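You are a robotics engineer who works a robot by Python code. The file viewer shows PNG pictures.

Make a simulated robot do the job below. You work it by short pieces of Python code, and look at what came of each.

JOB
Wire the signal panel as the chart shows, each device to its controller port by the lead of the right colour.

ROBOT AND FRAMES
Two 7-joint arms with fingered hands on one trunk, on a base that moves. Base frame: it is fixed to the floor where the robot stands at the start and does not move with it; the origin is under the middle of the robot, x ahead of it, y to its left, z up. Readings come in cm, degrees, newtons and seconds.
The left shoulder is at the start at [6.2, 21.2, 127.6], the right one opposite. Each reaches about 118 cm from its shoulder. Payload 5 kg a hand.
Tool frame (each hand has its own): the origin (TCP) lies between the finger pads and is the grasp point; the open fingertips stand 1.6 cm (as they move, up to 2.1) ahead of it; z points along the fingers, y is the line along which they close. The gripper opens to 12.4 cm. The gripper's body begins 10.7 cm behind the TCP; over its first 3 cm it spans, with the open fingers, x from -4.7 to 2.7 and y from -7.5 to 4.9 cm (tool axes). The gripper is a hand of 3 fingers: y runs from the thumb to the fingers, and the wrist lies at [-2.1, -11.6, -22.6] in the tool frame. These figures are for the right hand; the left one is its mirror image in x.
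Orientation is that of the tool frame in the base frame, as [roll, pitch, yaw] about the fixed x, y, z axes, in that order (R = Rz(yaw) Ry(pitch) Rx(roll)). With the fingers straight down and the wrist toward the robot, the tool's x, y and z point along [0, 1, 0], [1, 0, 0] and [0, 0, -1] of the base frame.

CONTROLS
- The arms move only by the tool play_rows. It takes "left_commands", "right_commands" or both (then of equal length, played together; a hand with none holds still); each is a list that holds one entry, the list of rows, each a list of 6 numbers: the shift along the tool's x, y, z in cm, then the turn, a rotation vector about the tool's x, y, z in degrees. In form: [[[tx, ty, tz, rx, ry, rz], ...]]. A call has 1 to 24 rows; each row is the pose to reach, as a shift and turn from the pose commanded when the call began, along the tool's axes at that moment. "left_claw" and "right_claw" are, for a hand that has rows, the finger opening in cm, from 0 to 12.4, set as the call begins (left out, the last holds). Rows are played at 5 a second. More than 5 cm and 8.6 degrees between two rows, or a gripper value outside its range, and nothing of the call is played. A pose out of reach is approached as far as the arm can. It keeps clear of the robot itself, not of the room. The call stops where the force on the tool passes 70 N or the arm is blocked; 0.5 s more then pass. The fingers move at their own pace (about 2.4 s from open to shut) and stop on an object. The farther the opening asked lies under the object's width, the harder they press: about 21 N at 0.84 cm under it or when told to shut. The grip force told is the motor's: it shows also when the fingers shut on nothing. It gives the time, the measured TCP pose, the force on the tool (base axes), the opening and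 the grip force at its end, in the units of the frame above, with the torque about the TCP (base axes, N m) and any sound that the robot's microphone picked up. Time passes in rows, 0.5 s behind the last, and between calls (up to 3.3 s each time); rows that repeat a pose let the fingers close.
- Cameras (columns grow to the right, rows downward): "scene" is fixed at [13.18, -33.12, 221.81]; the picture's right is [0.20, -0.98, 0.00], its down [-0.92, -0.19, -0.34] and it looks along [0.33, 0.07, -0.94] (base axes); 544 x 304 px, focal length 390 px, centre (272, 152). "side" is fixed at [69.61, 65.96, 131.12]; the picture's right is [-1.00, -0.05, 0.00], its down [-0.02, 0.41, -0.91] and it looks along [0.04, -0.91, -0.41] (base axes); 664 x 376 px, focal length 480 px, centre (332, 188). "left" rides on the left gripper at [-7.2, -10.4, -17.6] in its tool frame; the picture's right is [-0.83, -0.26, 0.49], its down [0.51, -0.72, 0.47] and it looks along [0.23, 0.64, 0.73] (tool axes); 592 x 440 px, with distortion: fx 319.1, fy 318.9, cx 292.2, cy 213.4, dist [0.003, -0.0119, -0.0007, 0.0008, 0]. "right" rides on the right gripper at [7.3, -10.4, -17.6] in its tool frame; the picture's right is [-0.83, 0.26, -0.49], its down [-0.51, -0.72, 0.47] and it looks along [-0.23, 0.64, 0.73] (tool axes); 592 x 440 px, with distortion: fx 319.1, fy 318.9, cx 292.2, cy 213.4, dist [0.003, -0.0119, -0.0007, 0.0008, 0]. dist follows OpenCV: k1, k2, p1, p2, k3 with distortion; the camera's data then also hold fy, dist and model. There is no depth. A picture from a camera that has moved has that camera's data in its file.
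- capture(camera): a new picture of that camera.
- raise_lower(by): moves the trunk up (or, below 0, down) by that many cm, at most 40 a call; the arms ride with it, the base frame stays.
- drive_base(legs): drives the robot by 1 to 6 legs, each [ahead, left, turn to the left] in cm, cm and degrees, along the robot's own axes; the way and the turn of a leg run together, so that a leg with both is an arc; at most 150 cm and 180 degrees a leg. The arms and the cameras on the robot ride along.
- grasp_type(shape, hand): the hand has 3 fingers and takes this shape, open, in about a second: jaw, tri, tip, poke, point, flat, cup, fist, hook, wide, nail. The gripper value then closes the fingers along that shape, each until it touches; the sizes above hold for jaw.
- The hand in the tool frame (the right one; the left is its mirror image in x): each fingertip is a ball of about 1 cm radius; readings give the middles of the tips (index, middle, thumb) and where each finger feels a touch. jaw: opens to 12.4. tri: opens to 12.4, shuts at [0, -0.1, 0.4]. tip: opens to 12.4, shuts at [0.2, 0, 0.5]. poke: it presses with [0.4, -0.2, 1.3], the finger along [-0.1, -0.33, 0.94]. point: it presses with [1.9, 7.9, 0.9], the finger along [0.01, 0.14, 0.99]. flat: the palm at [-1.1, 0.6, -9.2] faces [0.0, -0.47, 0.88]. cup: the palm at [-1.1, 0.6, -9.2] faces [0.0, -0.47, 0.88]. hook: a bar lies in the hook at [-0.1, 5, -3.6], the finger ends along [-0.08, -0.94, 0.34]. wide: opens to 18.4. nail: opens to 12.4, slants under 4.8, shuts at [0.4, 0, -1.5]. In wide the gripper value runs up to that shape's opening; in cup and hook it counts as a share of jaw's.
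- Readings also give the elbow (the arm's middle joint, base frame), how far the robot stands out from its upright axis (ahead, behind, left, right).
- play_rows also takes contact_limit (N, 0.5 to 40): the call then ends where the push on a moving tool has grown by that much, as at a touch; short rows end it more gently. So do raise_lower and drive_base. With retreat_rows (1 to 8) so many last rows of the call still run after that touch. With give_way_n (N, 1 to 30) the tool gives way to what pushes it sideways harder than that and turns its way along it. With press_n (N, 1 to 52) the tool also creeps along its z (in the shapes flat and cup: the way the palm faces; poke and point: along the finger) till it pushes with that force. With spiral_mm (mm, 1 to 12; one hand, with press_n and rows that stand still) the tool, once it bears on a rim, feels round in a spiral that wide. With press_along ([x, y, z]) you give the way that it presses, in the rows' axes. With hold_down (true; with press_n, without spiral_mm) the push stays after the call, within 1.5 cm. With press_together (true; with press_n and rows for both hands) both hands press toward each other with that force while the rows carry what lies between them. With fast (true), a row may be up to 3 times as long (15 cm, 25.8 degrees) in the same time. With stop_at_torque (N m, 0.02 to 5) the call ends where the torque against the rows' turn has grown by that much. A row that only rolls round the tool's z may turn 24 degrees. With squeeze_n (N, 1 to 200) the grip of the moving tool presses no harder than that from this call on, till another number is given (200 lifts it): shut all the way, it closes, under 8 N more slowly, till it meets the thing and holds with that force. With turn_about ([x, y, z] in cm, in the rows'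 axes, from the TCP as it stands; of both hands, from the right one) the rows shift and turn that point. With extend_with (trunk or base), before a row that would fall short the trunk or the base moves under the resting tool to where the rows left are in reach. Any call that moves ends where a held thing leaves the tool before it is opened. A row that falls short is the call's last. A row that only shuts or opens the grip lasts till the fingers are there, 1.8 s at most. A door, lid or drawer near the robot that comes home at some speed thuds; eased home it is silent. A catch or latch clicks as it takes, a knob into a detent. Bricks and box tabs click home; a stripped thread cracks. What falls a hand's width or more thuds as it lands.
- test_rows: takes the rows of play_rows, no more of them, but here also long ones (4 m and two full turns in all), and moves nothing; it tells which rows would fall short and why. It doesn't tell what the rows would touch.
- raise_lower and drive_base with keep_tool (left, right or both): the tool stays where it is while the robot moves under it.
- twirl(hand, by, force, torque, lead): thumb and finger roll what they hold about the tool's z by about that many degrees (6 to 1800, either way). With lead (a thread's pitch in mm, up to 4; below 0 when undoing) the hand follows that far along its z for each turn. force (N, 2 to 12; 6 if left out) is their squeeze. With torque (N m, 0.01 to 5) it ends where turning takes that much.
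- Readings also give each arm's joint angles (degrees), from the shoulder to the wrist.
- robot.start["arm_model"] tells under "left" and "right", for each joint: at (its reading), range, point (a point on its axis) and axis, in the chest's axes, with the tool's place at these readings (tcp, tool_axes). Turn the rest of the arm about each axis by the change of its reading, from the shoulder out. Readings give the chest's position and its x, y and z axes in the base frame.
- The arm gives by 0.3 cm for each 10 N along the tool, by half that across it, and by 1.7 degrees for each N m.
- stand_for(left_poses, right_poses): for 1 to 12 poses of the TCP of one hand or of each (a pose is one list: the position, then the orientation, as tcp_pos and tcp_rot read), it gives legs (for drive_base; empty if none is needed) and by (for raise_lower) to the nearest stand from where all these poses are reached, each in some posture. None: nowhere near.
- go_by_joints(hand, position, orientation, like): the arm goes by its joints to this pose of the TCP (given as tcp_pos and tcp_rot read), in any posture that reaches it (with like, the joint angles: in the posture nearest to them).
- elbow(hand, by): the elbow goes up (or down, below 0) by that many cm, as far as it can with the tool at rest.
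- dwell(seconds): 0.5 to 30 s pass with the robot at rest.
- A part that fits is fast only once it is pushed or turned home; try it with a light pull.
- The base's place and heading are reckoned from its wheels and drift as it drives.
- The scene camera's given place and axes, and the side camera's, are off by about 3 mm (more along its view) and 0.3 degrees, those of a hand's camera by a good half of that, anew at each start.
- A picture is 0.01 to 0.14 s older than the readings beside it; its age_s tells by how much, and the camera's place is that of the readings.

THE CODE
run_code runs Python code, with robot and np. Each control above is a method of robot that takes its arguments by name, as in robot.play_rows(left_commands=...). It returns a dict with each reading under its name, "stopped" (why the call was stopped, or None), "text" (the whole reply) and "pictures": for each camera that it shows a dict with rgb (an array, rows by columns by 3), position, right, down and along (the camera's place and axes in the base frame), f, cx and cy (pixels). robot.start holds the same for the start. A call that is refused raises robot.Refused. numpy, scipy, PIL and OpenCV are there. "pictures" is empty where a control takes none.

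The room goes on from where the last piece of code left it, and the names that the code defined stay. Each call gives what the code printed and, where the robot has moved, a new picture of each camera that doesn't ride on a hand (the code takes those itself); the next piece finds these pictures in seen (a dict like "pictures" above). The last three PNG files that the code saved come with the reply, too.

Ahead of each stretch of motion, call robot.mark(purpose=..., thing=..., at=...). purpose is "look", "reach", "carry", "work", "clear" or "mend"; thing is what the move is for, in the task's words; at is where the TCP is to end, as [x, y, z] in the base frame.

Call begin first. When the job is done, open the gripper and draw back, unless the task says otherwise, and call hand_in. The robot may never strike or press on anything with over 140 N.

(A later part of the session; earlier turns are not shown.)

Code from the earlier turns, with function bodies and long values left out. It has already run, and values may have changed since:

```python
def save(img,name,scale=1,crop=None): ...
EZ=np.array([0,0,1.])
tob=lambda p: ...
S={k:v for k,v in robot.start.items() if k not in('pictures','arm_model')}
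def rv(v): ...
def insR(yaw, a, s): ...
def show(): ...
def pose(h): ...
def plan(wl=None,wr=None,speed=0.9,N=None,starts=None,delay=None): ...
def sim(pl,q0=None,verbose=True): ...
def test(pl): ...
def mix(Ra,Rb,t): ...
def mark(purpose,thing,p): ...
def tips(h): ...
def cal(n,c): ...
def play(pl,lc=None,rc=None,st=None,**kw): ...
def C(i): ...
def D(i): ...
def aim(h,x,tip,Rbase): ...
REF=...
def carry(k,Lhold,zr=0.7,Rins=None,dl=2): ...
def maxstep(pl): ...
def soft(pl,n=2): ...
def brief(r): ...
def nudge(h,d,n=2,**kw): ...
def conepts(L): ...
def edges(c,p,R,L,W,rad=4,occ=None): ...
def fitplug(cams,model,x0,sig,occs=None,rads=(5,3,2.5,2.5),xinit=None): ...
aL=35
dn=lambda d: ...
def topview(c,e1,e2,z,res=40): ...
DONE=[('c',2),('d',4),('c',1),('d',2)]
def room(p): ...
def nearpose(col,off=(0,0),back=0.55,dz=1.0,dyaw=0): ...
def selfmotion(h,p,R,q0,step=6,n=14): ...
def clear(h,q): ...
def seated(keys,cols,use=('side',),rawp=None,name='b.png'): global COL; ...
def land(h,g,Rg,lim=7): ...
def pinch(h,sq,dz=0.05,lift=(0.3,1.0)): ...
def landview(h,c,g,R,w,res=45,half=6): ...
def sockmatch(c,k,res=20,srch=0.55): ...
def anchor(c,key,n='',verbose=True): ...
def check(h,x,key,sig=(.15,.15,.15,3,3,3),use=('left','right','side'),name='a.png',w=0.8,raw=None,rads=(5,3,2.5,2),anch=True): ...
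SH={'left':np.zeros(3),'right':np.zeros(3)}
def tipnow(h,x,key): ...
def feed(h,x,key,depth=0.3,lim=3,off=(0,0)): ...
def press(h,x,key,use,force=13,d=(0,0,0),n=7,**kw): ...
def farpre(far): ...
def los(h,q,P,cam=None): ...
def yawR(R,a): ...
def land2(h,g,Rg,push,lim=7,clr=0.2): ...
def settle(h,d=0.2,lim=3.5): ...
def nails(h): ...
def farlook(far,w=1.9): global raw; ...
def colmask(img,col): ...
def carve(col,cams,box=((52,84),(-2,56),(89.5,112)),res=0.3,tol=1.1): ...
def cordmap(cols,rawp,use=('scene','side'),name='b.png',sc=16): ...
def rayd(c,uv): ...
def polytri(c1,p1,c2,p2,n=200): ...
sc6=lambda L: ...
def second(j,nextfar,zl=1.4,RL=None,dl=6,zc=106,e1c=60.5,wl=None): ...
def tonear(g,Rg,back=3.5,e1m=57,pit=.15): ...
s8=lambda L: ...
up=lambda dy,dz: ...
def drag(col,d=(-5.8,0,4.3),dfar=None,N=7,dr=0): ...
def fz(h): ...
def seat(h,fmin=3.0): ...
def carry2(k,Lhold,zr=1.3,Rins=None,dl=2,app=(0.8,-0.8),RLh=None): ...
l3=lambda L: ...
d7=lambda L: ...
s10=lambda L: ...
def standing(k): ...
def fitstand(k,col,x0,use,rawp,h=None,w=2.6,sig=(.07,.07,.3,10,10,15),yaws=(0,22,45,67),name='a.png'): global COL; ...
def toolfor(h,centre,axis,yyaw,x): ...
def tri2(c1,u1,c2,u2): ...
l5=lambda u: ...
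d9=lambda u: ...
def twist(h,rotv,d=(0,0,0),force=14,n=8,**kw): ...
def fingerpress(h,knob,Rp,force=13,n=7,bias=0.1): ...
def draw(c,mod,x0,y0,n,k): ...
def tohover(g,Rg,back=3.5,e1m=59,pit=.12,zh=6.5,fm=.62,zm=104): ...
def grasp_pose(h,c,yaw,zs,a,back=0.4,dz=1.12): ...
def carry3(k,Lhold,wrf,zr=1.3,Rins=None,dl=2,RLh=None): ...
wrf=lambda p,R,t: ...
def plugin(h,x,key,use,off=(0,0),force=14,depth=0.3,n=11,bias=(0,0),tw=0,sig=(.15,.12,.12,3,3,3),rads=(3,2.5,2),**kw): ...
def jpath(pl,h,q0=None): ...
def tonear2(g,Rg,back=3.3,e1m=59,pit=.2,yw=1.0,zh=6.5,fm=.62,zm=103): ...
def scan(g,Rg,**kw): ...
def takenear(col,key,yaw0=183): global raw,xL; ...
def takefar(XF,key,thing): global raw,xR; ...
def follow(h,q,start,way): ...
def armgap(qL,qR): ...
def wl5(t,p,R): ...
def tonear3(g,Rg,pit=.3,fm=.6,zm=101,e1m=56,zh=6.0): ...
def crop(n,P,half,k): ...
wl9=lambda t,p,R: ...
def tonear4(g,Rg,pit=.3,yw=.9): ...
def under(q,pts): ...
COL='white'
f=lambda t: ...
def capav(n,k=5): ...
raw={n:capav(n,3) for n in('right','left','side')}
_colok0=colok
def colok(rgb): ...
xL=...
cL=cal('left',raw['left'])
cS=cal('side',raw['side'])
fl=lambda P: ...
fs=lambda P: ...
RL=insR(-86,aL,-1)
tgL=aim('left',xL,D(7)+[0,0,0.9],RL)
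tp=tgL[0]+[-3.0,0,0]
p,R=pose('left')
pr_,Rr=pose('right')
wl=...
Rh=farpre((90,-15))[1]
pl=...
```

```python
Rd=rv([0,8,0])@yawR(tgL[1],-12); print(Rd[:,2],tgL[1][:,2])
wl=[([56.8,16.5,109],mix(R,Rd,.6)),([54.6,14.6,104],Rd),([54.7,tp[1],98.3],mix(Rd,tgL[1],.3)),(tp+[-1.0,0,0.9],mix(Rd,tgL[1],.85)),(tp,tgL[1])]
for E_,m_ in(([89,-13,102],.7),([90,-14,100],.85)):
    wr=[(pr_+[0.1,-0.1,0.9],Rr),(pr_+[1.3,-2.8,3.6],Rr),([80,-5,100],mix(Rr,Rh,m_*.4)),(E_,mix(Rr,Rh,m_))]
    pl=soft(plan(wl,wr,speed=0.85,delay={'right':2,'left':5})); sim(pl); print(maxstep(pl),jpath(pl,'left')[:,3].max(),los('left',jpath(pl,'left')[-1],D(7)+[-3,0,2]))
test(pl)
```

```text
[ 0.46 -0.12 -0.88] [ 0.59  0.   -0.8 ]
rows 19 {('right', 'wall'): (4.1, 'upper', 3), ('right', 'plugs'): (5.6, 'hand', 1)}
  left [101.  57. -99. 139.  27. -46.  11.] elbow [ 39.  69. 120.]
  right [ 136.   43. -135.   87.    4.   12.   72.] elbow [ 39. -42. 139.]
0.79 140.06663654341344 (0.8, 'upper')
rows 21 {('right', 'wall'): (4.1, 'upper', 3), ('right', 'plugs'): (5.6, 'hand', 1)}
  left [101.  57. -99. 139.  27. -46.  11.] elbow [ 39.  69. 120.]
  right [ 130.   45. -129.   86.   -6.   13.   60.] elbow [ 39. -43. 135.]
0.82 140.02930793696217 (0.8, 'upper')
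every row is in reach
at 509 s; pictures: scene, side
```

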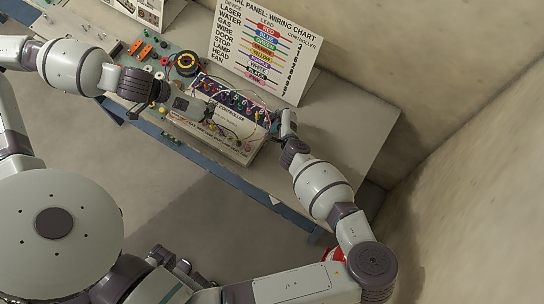

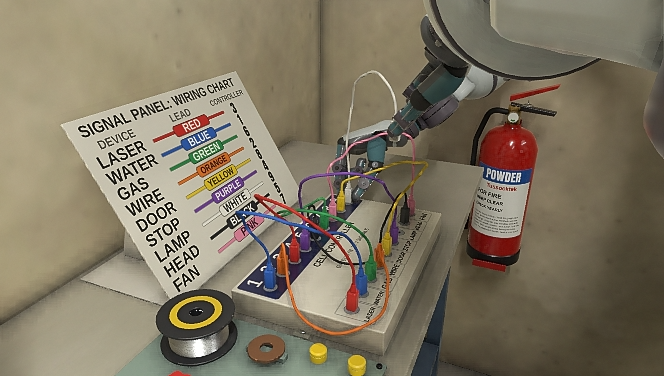

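```python
E_,m_=[89,-13,103],.7
wr=[(pr_+[0.1,-0.1,0.9],Rr),(pr_+[1.3,-2.8,3.6],Rr),([80,-5,100],mix(Rr,Rh,m_*.4)),(E_,mix(Rr,Rh,m_))]
pl=soft(plan(wl,wr,speed=0.85,delay={'right':2,'left':5})); sim(pl)
mark('carry','white lead, second plug to LAMP',pl['left'][-1][0])
r=play(pl,rc=2.2); show()
raw={n:capav(n,4) for n in('left','side')}
xL,_=check('left',xL,('d',7),use=('left','side'),raw=raw,sig=(.15,.12,.15,3,3,3),rads=(3,2.5,2,2))
save(np.hstack([crop('left',D(7)+[-1.5,0,2],110,800),crop('side',D(7)+[-1.5,0,5],60,800)]),'b.png')
```

```text
rows 19 {('right', 'wall'): (4.1, 'upper', 3), ('right', 'plugs'): (5.6, 'hand', 1)}
  left [101.  57. -99. 139.  27. -46.  11.] elbow [ 39.  69. 120.]
  right [ 137.   43. -136.   87.    4.   12.   72.] elbow [ 39. -42. 139.]
left tcp [56.91 14.07 94.59] q [101.  57. -98. 139.  28. -47.  10.] elbow [ 40.  69. 120.] wrist [ 44.  26. 113.] F [-0.7   0.17  0.1 ] w 0.94 g 5.2
right tcp [ 89.2  -12.83 102.26] q [ 138.   42. -138.   87.    7.   12.   70.] elbow [ 39. -42. 140.] wrist [ 75. -26. 119.] F [-0.38 -0.99  0.3 ] w 2.13 g 0.0
   left anchor [ 0.01 -0.13] n 1 sd [0. 0.]
   side no socket seen
left x [ 1.17  0.07 -0.82 14.53 -0.2  -4.04] rms 0.21 n [48, 17] axis [ 0.03  0.03 -1.  ] tip-sock [-2.78  0.16  1.05]
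at 515 s; pictures: scene, side, a.png, b.png
```

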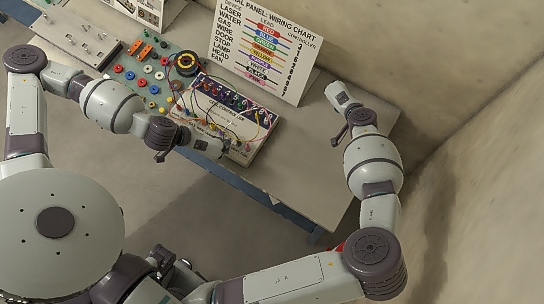

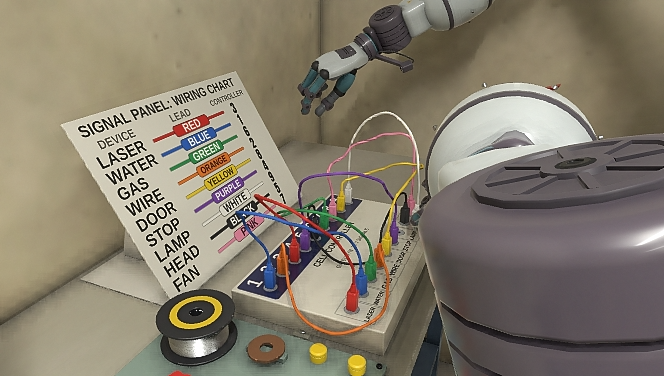

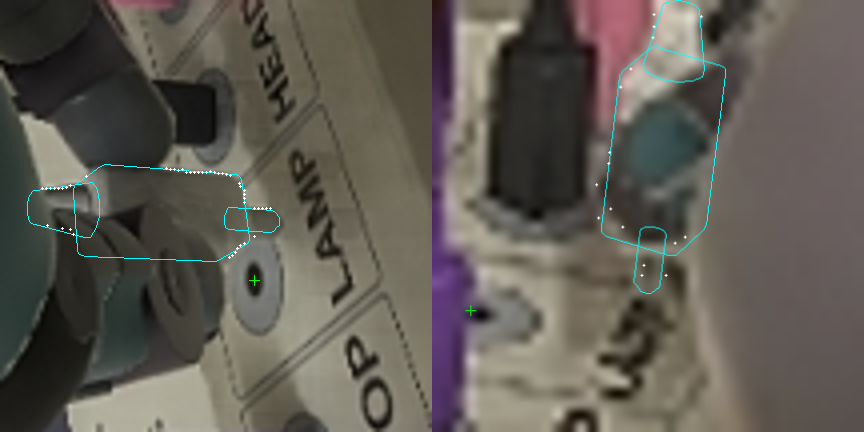

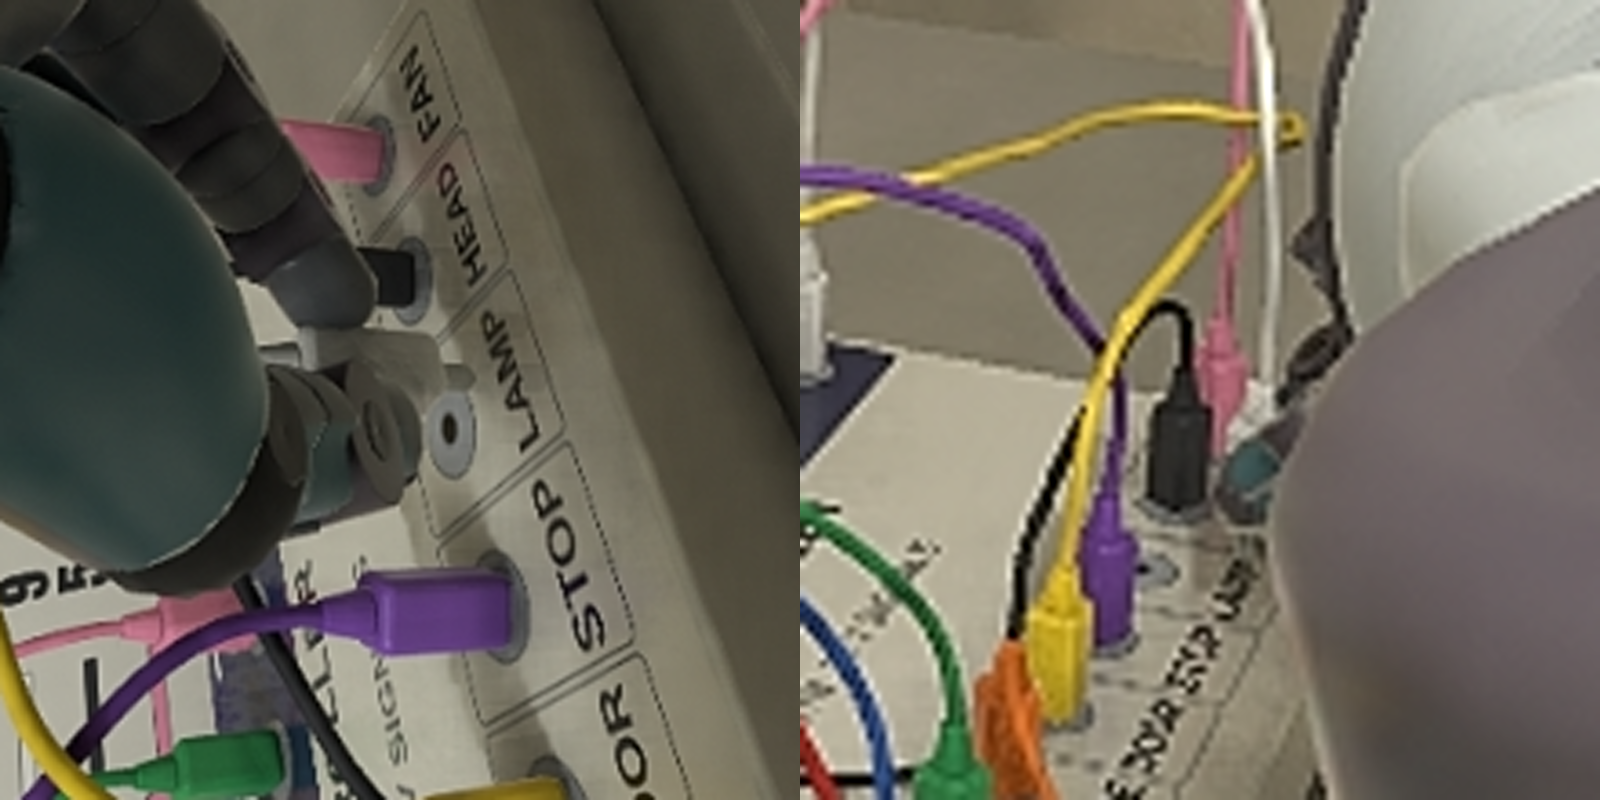

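```python
_anchor0=anchor
def anchor(c,key,n='',verbose=True):
    o=_anchor0(c,key,n,verbose)
    if 'shift' not in o and n=='side':
        d=np.array([-0.1,0.1]); o=dict(c); o['position']=np.asarray(c['position'])-[d[0],d[1],0]; o['shift']=d
    return o
x0=xL.copy(); x0[3]=9
xL,_=check('left',x0,('d',7),use=('left','side'),raw=raw,sig=(.15,.12,.15,3,3,3),rads=(2.5,2,2))
p,R=pose('left'); g,Rg=aim('left',xL,D(7)-SH['left']+[0,0,0.8],R); print(g-p)
rows=[(p+(g-p)*t,mix(R,Rg,t)) for t in(.22,.48,.73,.92,1)]
r=play({'left':rows},contact_limit=4); show()
raw={n:capav(n,4) for n in('left','side')}
xL2,_=check('left',xL,('d',7),use=('left','side'),raw=raw,sig=(.12,.12,.12,3,3,3),rads=(2.5,2,2))
save(np.hstack([crop('left',D(7)+[0,0,2],100,800),crop('side',D(7)+[0,0,4],40,800)]),'b.png')
```

```text
left anchor [ 0.01 -0.13] n 1 sd [0. 0.]
   side no socket seen
left x [ 1.2   0.08 -0.88  9.9  -1.14 -4.66] rms 0.26 n [51, 22] axis [ 0.01  0.04 -1.  ] tip-sock [-2.76  0.18  1.02]
[ 2.81 -0.03 -0.22]
left tcp [59.87 14.   94.34] q [101.  57. -98. 135.  30. -41.   8.] elbow [ 39.  70. 120.] wrist [ 48.  27. 113.] F [-0.1   0.28 -0.2 ] w 0.94 g 5.5
right tcp [ 89.21 -12.82 102.27] q [ 137.   42. -136.   88.    2.   12.   74.] elbow [ 39. -42. 139.] wrist [ 75. -25. 119.] F [-0.27 -0.42 -0.3 ] w 2.13 g 0.1
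   left anchor [-0.18 -0.01] n 1 sd [0. 0.]
   side no socket seen
left x [ 1.18  0.09 -1.01 10.24 -4.8  -4.28] rms 0.26 n [27, 5] axis [-0.06 -0.01 -1.  ] tip-sock [ 0.35 -0.2   0.8 ]
at 516 s; pictures: scene, side, a.png, b.png
```

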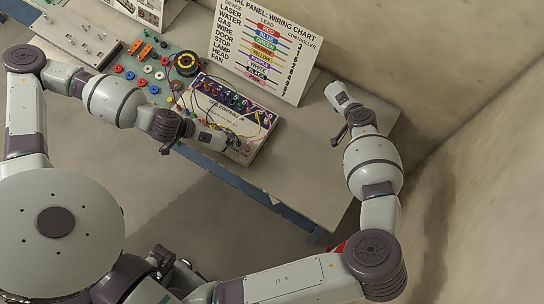

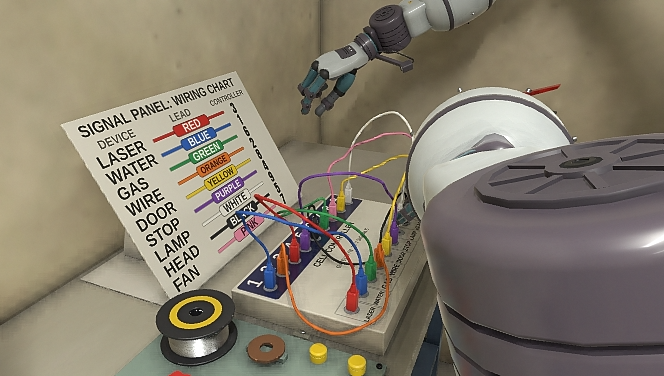

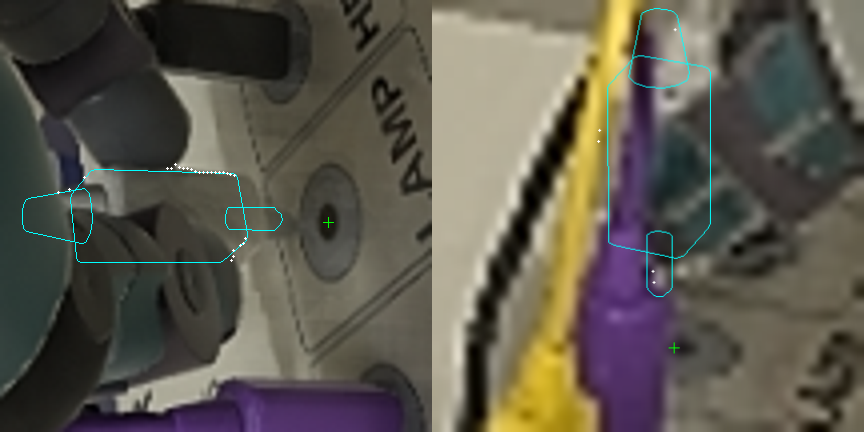

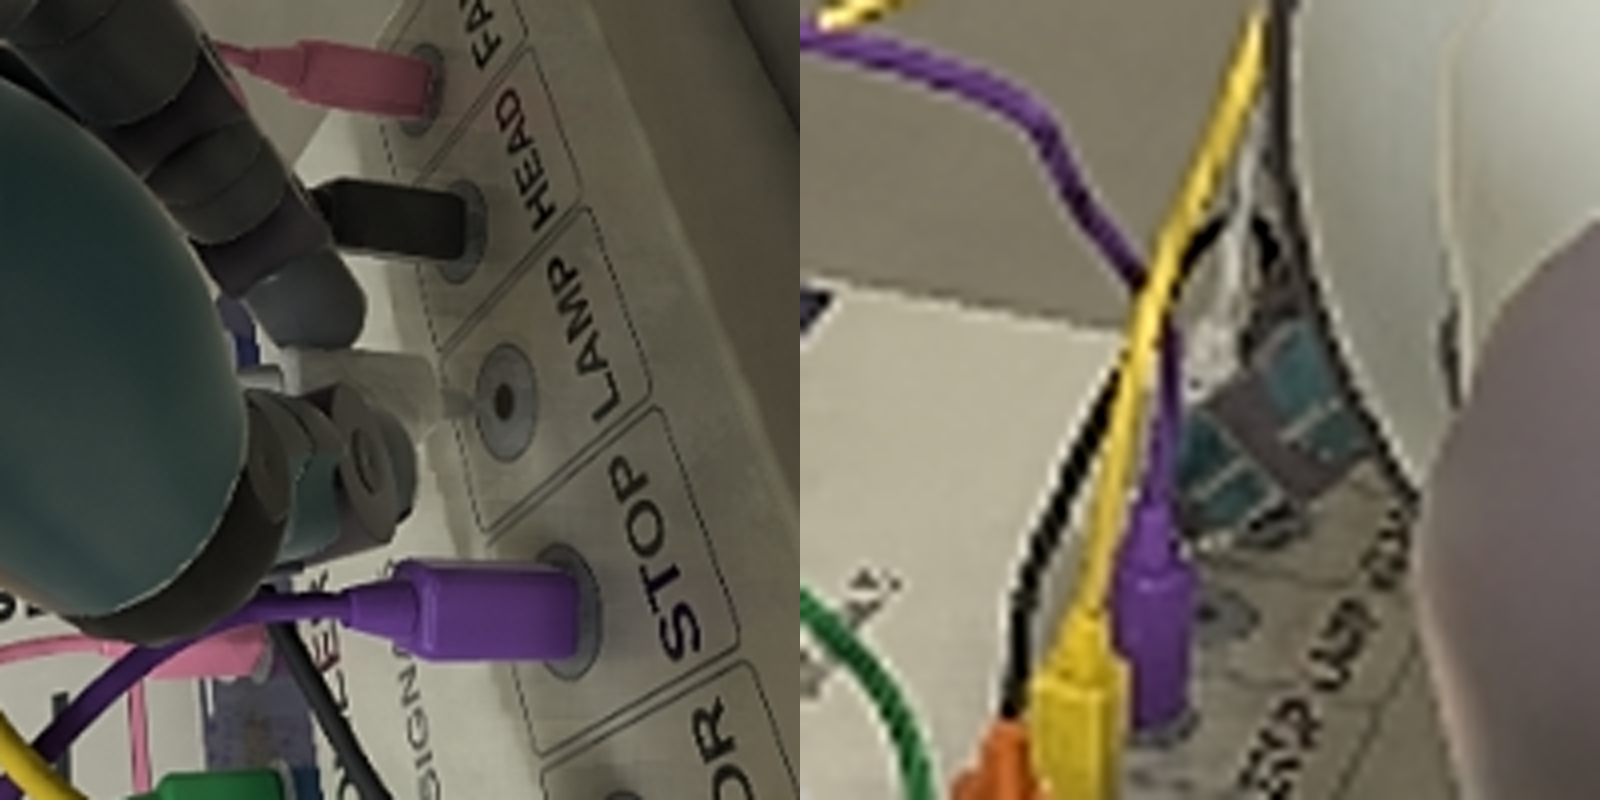

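```python
SH['left']=np.zeros(3); e,ax=tipnow('left',xL,('d',7)); print(e,ax)
SH['left']=np.array([0.06-e[0],-0.02-e[1],0]); print(SH['left'])
mark('work','white plug into LAMP',aim('left',xL,D(7)-[0,0,1],pose('left')[1])[0])
feed('left',xL,('d',7),0.38)
raw={n:capav(n,4) for n in('left','side')}
x1,p1,R1=fitstand(('d',7),'white',[0,0,0.75,0,0,0],('left',),raw,h='left',w=0.8,yaws=(-85,-95),sig=(.07,.07,.2,4,4,10),name='a.png')
save(np.hstack([crop('left',D(7)+[0,0,2],60,800),crop('side',D(7)+[0,0,3],30,800)]),'b.png')
```

```text
[ 0.18 -0.19  0.77] [ 0. -0. -1.]
[-0.12  0.17  0.  ]
NOTE stopped in row 4 (left hand): the force on the tool changed by as much as was asked; the commanded pose now lies on the row's line, as far along as the tool got ["stopped in row 4 (left hand): the force on the tool changed by as much as was asked; the commanded pose now lies on the row's line, as far along as the tool got"]
fed: tip-sock [-0.07  0.   -0.18] F [-0.64 -0.87  0.6 ] g 7.9
   [ -0.02  -0.03   0.61   0.56  -1.88 -85.67] 0.28 [48]
   [ -0.01  -0.05   0.65  -0.76  -4.34 -91.04] 0.24 [46]
('d', 7) white gap 0.65 axis [ 0.08 -0.01 -1.  ] y-yaw -1.0 centre [60.43 14.03 92.04]
at 518 s; pictures: scene, side, a.png, b.png
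```

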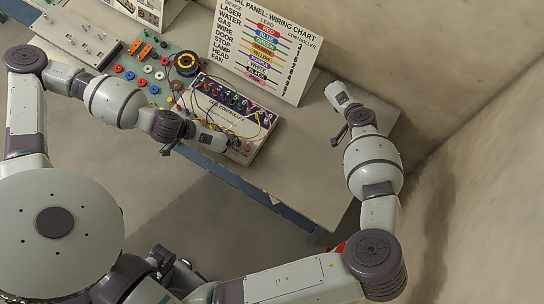

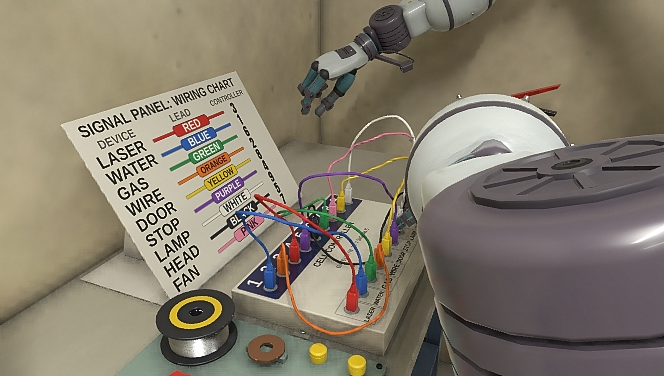

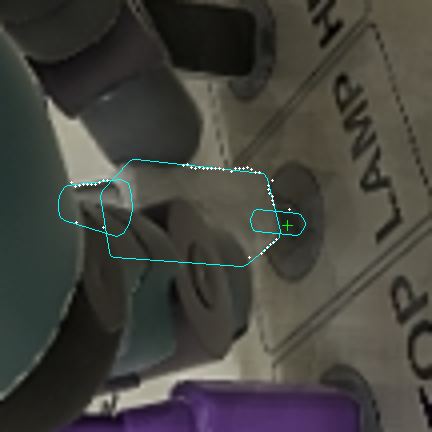

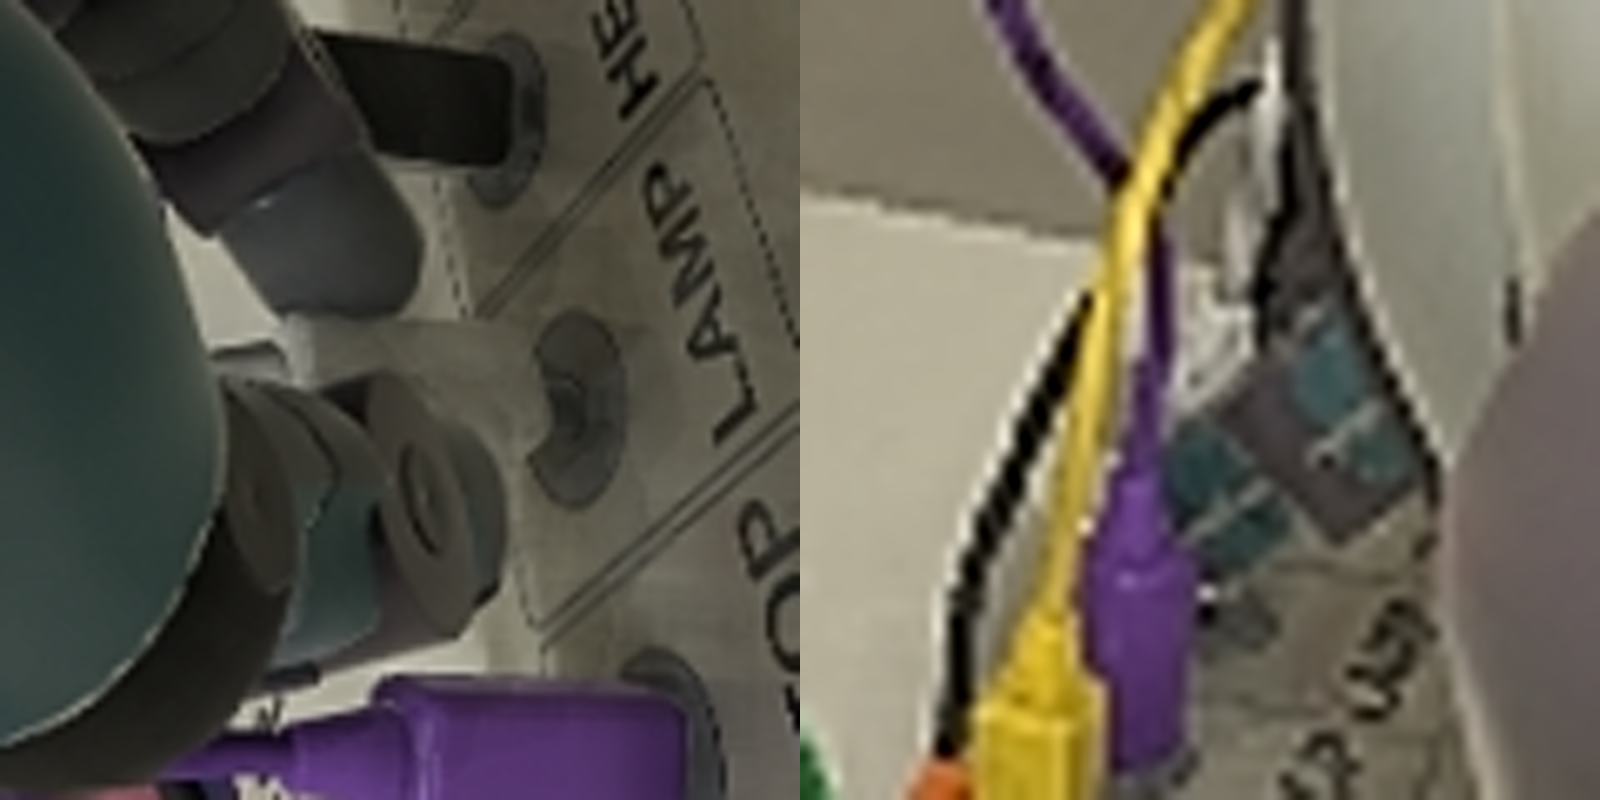

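```python
y=pose('left')[1][:,1]; k=np.cross(y,EZ); k/=np.linalg.norm(k)
r=twist('left',k*6,d=(0.02,0.2,-0.25),force=13.5,n=11,squeeze_n=16)
raw={n:capav(n,4) for n in('left','side')}
x1,p1,R1=fitstand(('d',7),'white',[0,0,0.25,0,0,0],('left',),raw,h='left',w=0.8,yaws=(-85,-95),sig=(.07,.07,.3,4,4,10),name='a.png')
save(np.hstack([crop('left',D(7)+[0,0,2],60,800),crop('side',D(7)+[0,0,3],30,800)]),'b.png')
```

```text
['time_s: 520.2']
tcp [59.66 14.29 92.36] F [-2.22 -0.92 11.9 ] T [-0.   -0.02  0.  ] g 15.5 [[-0.44, 1.11, 0.37], [1.31, -0.33, -7.11], [0.12, -1.14, 0.21]] [[-0.38, 0.82, 0.39], None, [-0.06, -0.62, 0.29]]
   [ -0.    -0.01   0.32   1.62  -0.08 -87.46] 0.24 [20]
   [ -0.01  -0.02   0.4    2.47  -1.94 -97.51] 0.16 [22]
('d', 7) white gap 0.4 axis [ 0.03  0.04 -1.  ] y-yaw -7.5 centre [60.53 13.95 91.79]
at 520 s; pictures: scene, side, a.png, b.png
```

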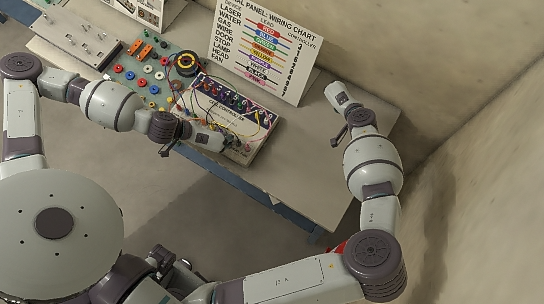

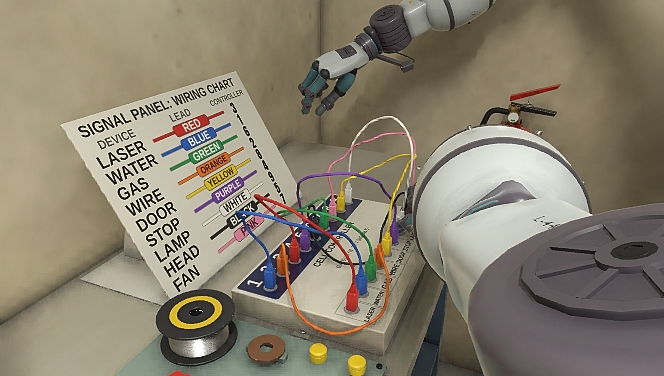

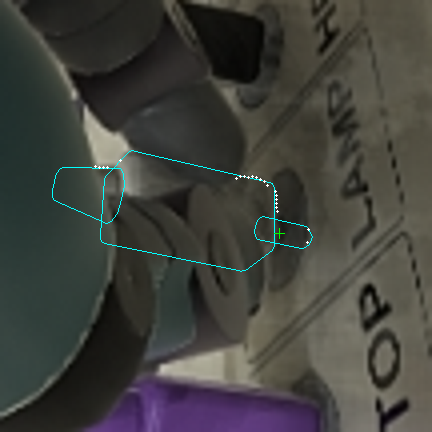

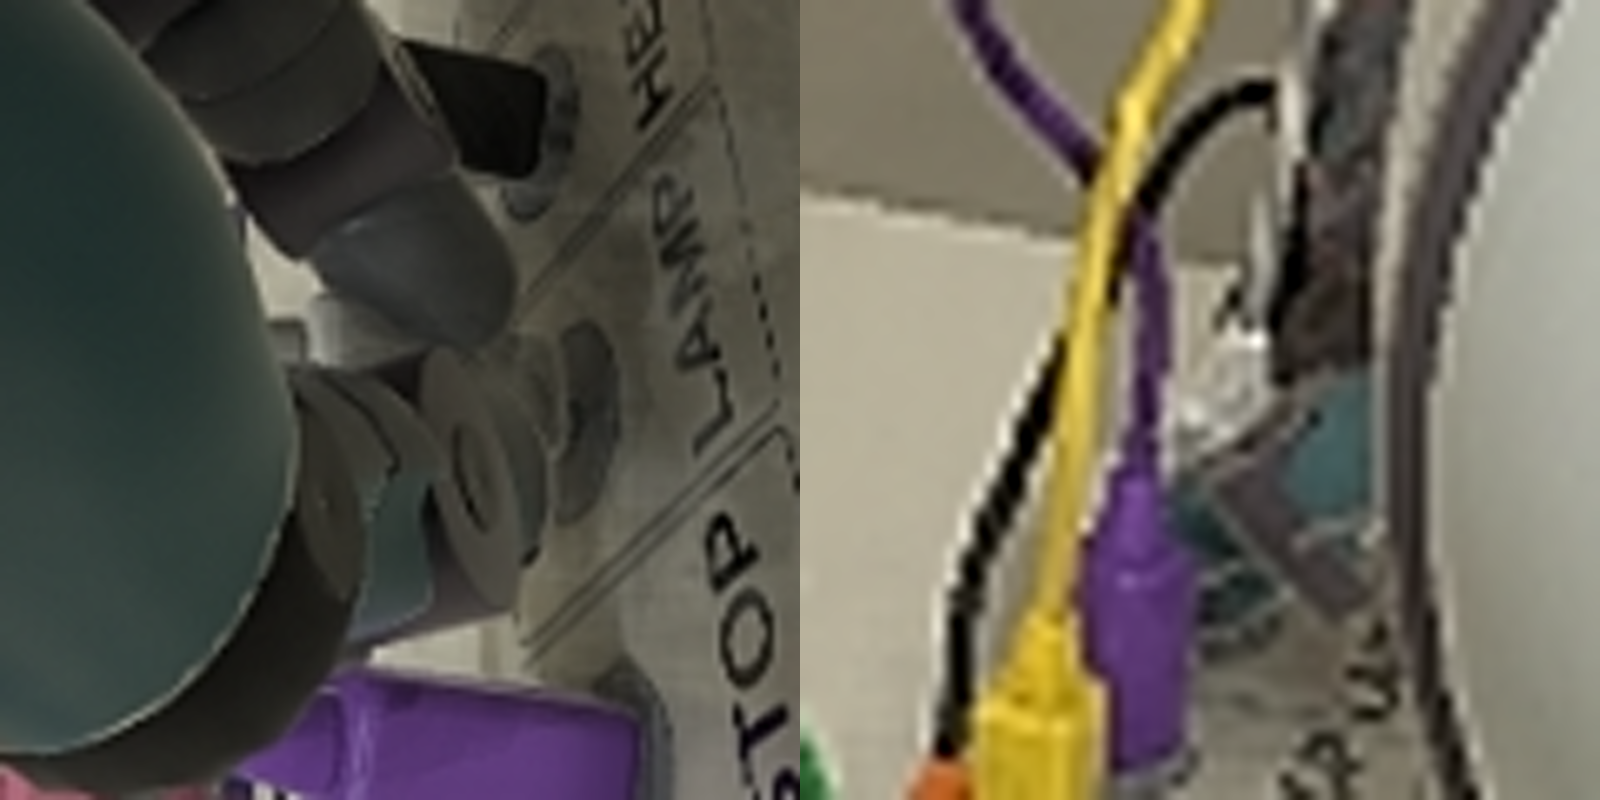

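```python
p,R=pose('left'); print(tips('left')-D(7)); Rg=yawR(R,4); g=p+[0.68,0.0,0.75]
mark('mend','white plug in LAMP, grip anew',g)
r=play({'left':[(p+[0.03,0,0.35],R),(p+[0.08,0,0.6],R),(p+(g-p)*0.55+[0,0,0.6],mix(R,Rg,.6)),(g+[0,0,0.5],Rg),(g+[0,0,0.5],Rg)]},lc=1.6); show()
raw={n:capav(n,4) for n in('left','side')}
x1,p1,R1=fitstand(('d',7),'white',[0,0,0.45,0,0,0],('left',),raw,h='left',w=1.6,yaws=(-85,-95,-105),sig=(.07,.07,.3,4,4,10),name='a.png')
save(np.hstack([crop('left',D(7)+[0,0,2],60,800),crop('side',D(7)+[0,0,3],30,800)]),'b.png')
print(tips('left')-D(7), anchor(cal('left',raw['left']),('d',7),'left').get('shift'),S.get('left_touch'))
```

```text
[[-1.   -0.96  2.04]
 [-4.13  1.58  8.73]
 [-0.79  1.36  2.07]]
left tcp [60.54 14.17 93.14] q [ 94.  58. -94. 134.  21. -39.  16.] elbow [ 38.  70. 117.] wrist [ 47.  27. 110.] F [-0.45  0.37  0.2 ] w 1.54 g 0.0
right tcp [ 89.23 -13.05 102.37] q [ 137.   42. -136.   87.    2.   12.   74.] elbow [ 39. -42. 139.] wrist [ 75. -26. 119.] F [-0.05 -0.44  0.4 ] w 2.13 g 0.1
   [  -0.04   -0.36    0.44   -4.45    4.83 -114.79] 0.45 [67]
   [  -0.04   -0.37    0.46   -5.32    3.49 -114.57] 0.46 [67]
   [  -0.08   -0.36    0.47   -5.06    4.04 -114.72] 0.41 [63]
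('d', 7) white gap 0.44 axis [-0.08 -0.08 -0.99] y-yaw -24.9 centre [60.71 13.83 91.82]
   left no socket seen
[[ 0.17 -1.51  2.94]
 [-3.3   1.22  9.54]
 [-0.01  1.48  2.63]] None [None, None, [0.24, -1.81, -0.09]]
at 521 s; pictures: scene, side, a.png, b.png
```

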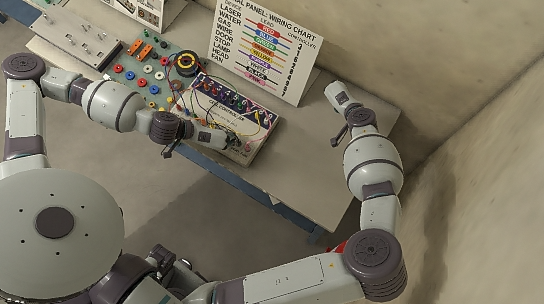

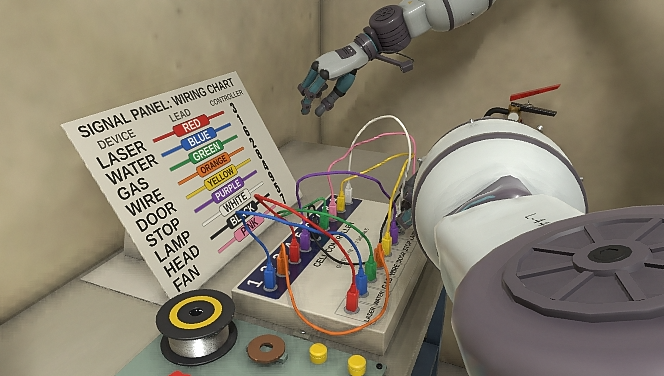

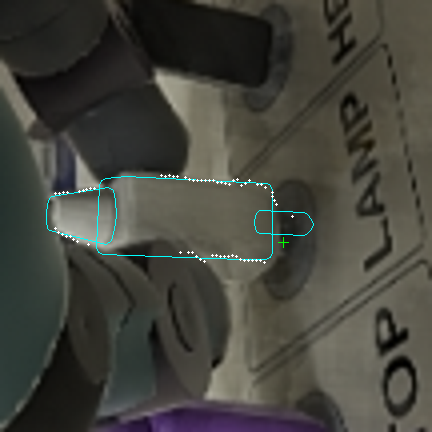

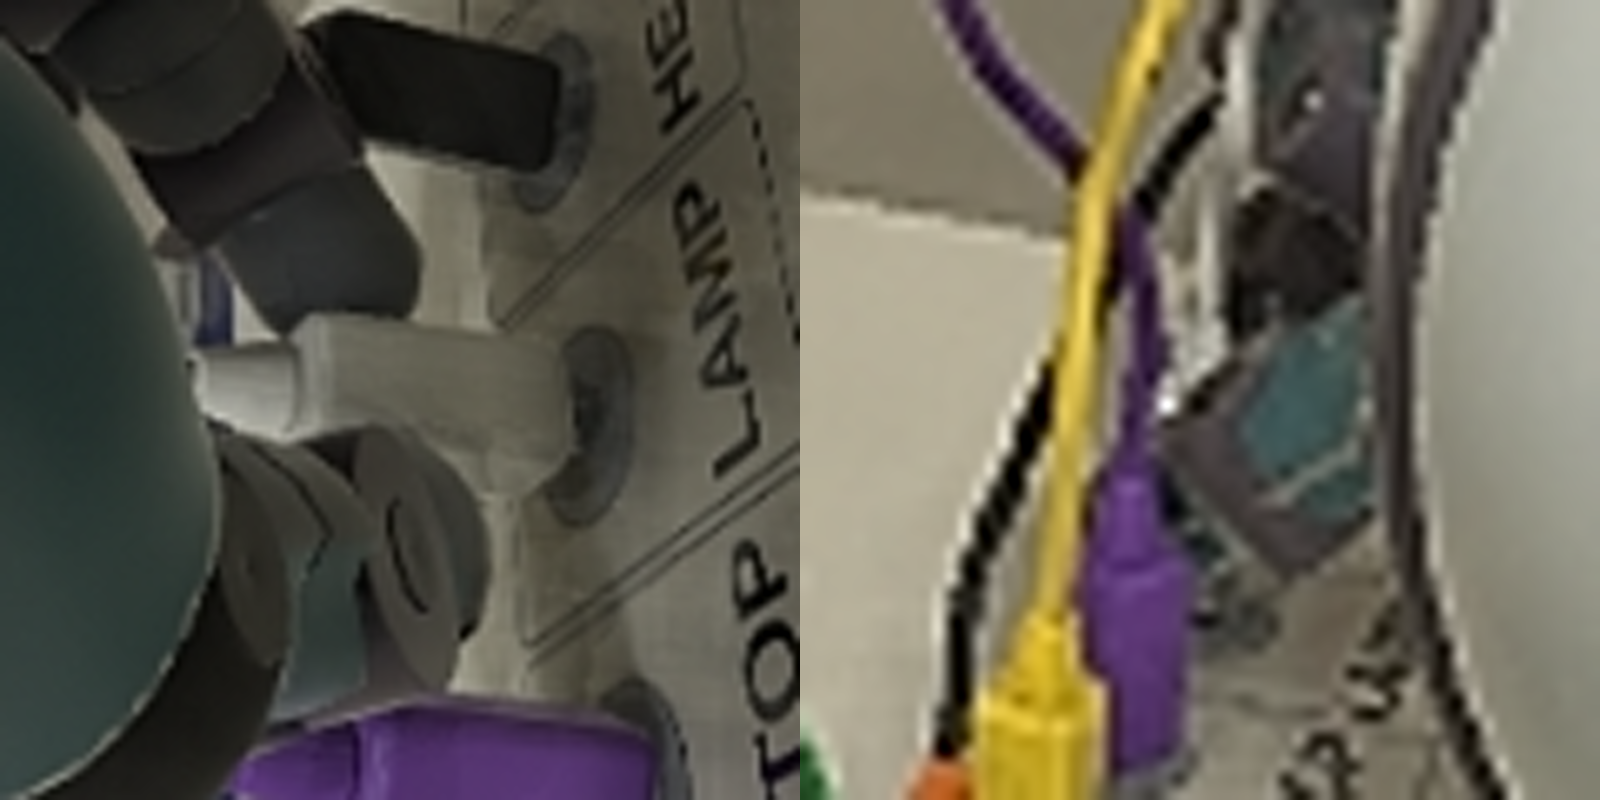

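```python
p,R=pose('left'); r=play({'left':[(p+[-0.05,-0.03,-0.15],R)]*4},lc=0.0,squeeze_n=20); print(S['left_fingertips'],S.get('left_touch'),tob(S['left_wrist_force']),S['left_finger_force'],tips('left')[[0,2]]-D(7))
raw={n:capav(n,4) for n in('left','side')}
x1,p1,R1=fitstand(('d',7),'white',[0,0,0.45,0,0,0],('left',),raw,h='left',w=0.8,yaws=(-85,-95),sig=(.04,.04,.3,4,4,6),name='a.png')
save(np.hstack([crop('left',D(7)+[0,0,2],60,800),crop('side',D(7)+[0,0,3],30,800)]),'b.png')
```

```text
[[-0.27, 1.28, 0.6], [1.14, -0.4, -6.5], [-0.03, -1.46, 0.42]] [[-0.22, 0.73, 0.51], None, [-0.22, -0.79, 0.35]] [-0.31 -0.33  1.2 ] 9.1 [[ 0.18 -1.24  2.56]
 [-0.1   1.5   2.34]]
   [  0.02   0.01   0.33  -0.23  -0.46 -83.88] 0.45 [54]
   [  0.01   0.02   0.39   0.    -1.12 -96.92] 0.44 [53]
('d', 7) white gap 0.33 axis [ 0.01 -0.   -1.  ] y-yaw 6.1 centre [60.6  14.07 91.72]
at 523 s; pictures: scene, side, a.png, b.png
```

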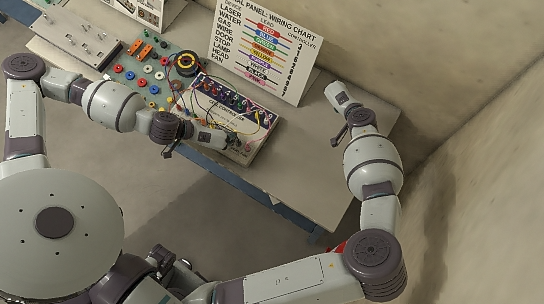

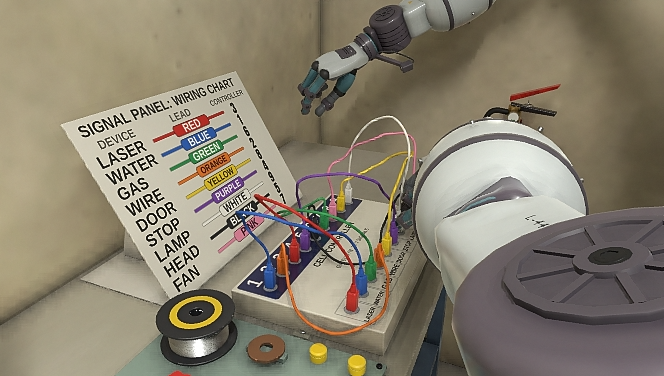

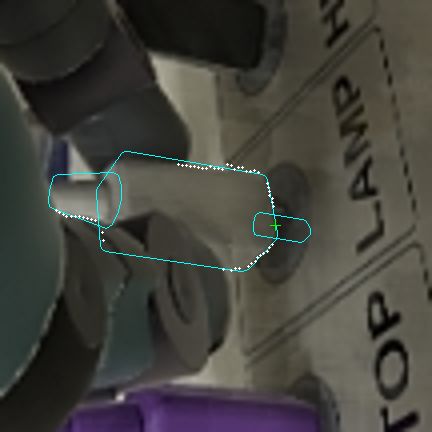

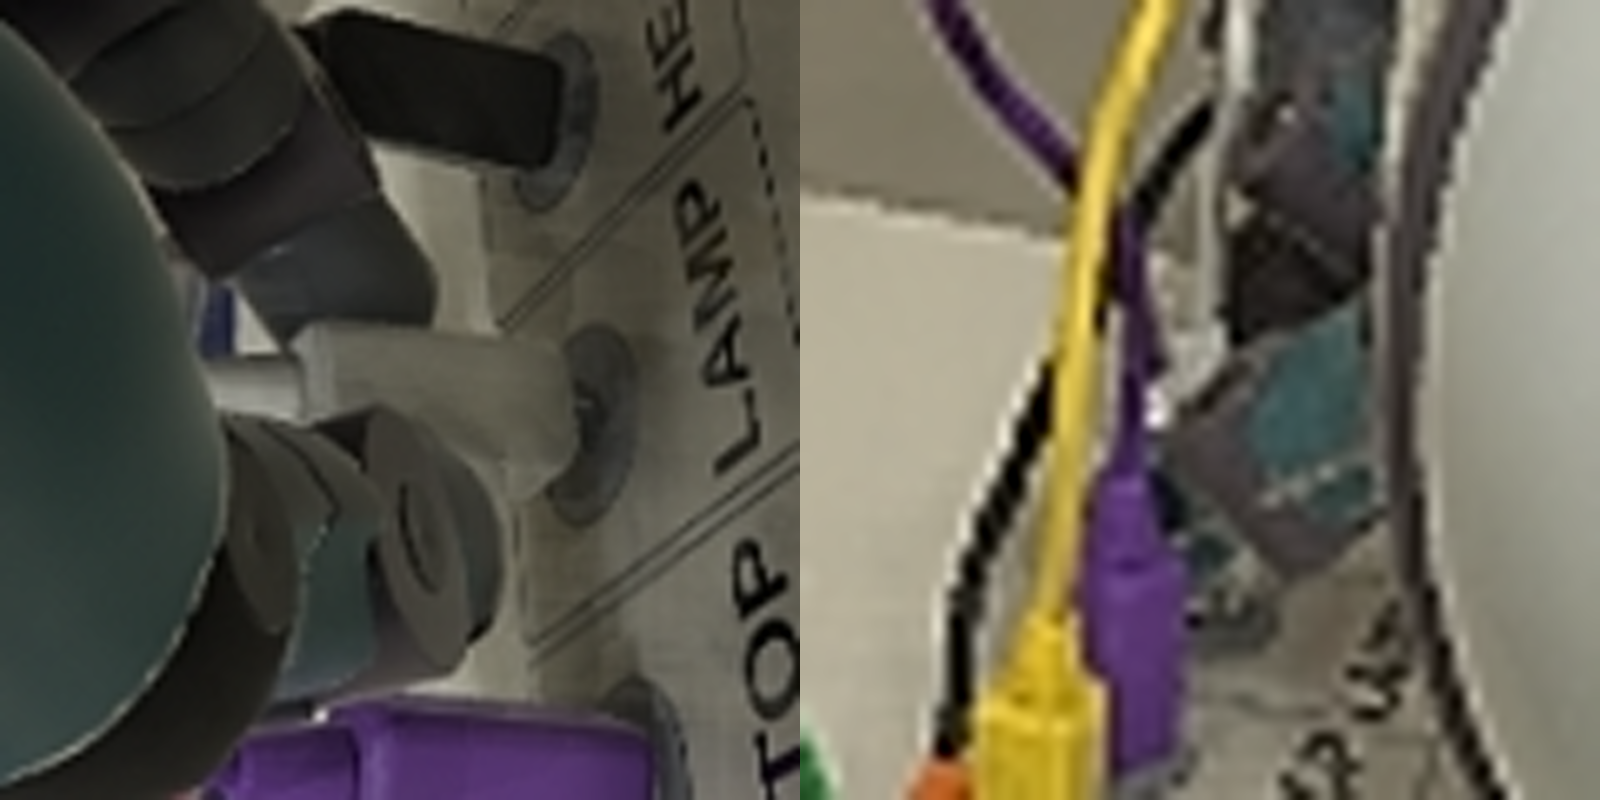

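```python
mark('work','white plug into LAMP',pose('left')[0]-[0,0,0.4])
y=pose('left')[1][:,1]; k=np.cross(y,EZ); k/=np.linalg.norm(k)
r=twist('left',k*3,d=(-0.1,0.08,-0.3),force=14,n=9,squeeze_n=20)
raw={n:capav(n,4) for n in('left','side')}
x1,p1,R1=fitstand(('d',7),'white',[0,0,0.2,0,0,0],('left',),raw,h='left',w=0.8,yaws=(-85,-95),sig=(.04,.04,.3,4,4,6),name='a.png')
save(np.hstack([crop('left',D(7)+[0,0,2],60,800),crop('side',D(7)+[0,0,3],30,800)]),'b.png')
```

```text
['time_s: 524.5', 'heard: snap']
tcp [60.26 14.3  92.13] F [-1.53 -2.8  11.  ] T [-0.18  0.01  0.03] g 19.9 [[-1.26, 1.31, 0.53], [1.24, -0.24, -7.15], [0.52, -0.86, 0.19]] [[-0.82, 0.77, 0.63], None, [0.1, -0.17, 0.21]]
   [  -0.02   -0.18    0.13    0.96   -0.36 -106.77] 0.46 [42]
   [  -0.02   -0.17    0.14    1.07   -1.04 -106.08] 0.49 [42]
('d', 7) white gap 0.13 axis [ 0.01  0.02 -1.  ] y-yaw -16.8 centre [60.58 13.84 91.52]
at 525 s; pictures: scene, side, a.png, b.png
```

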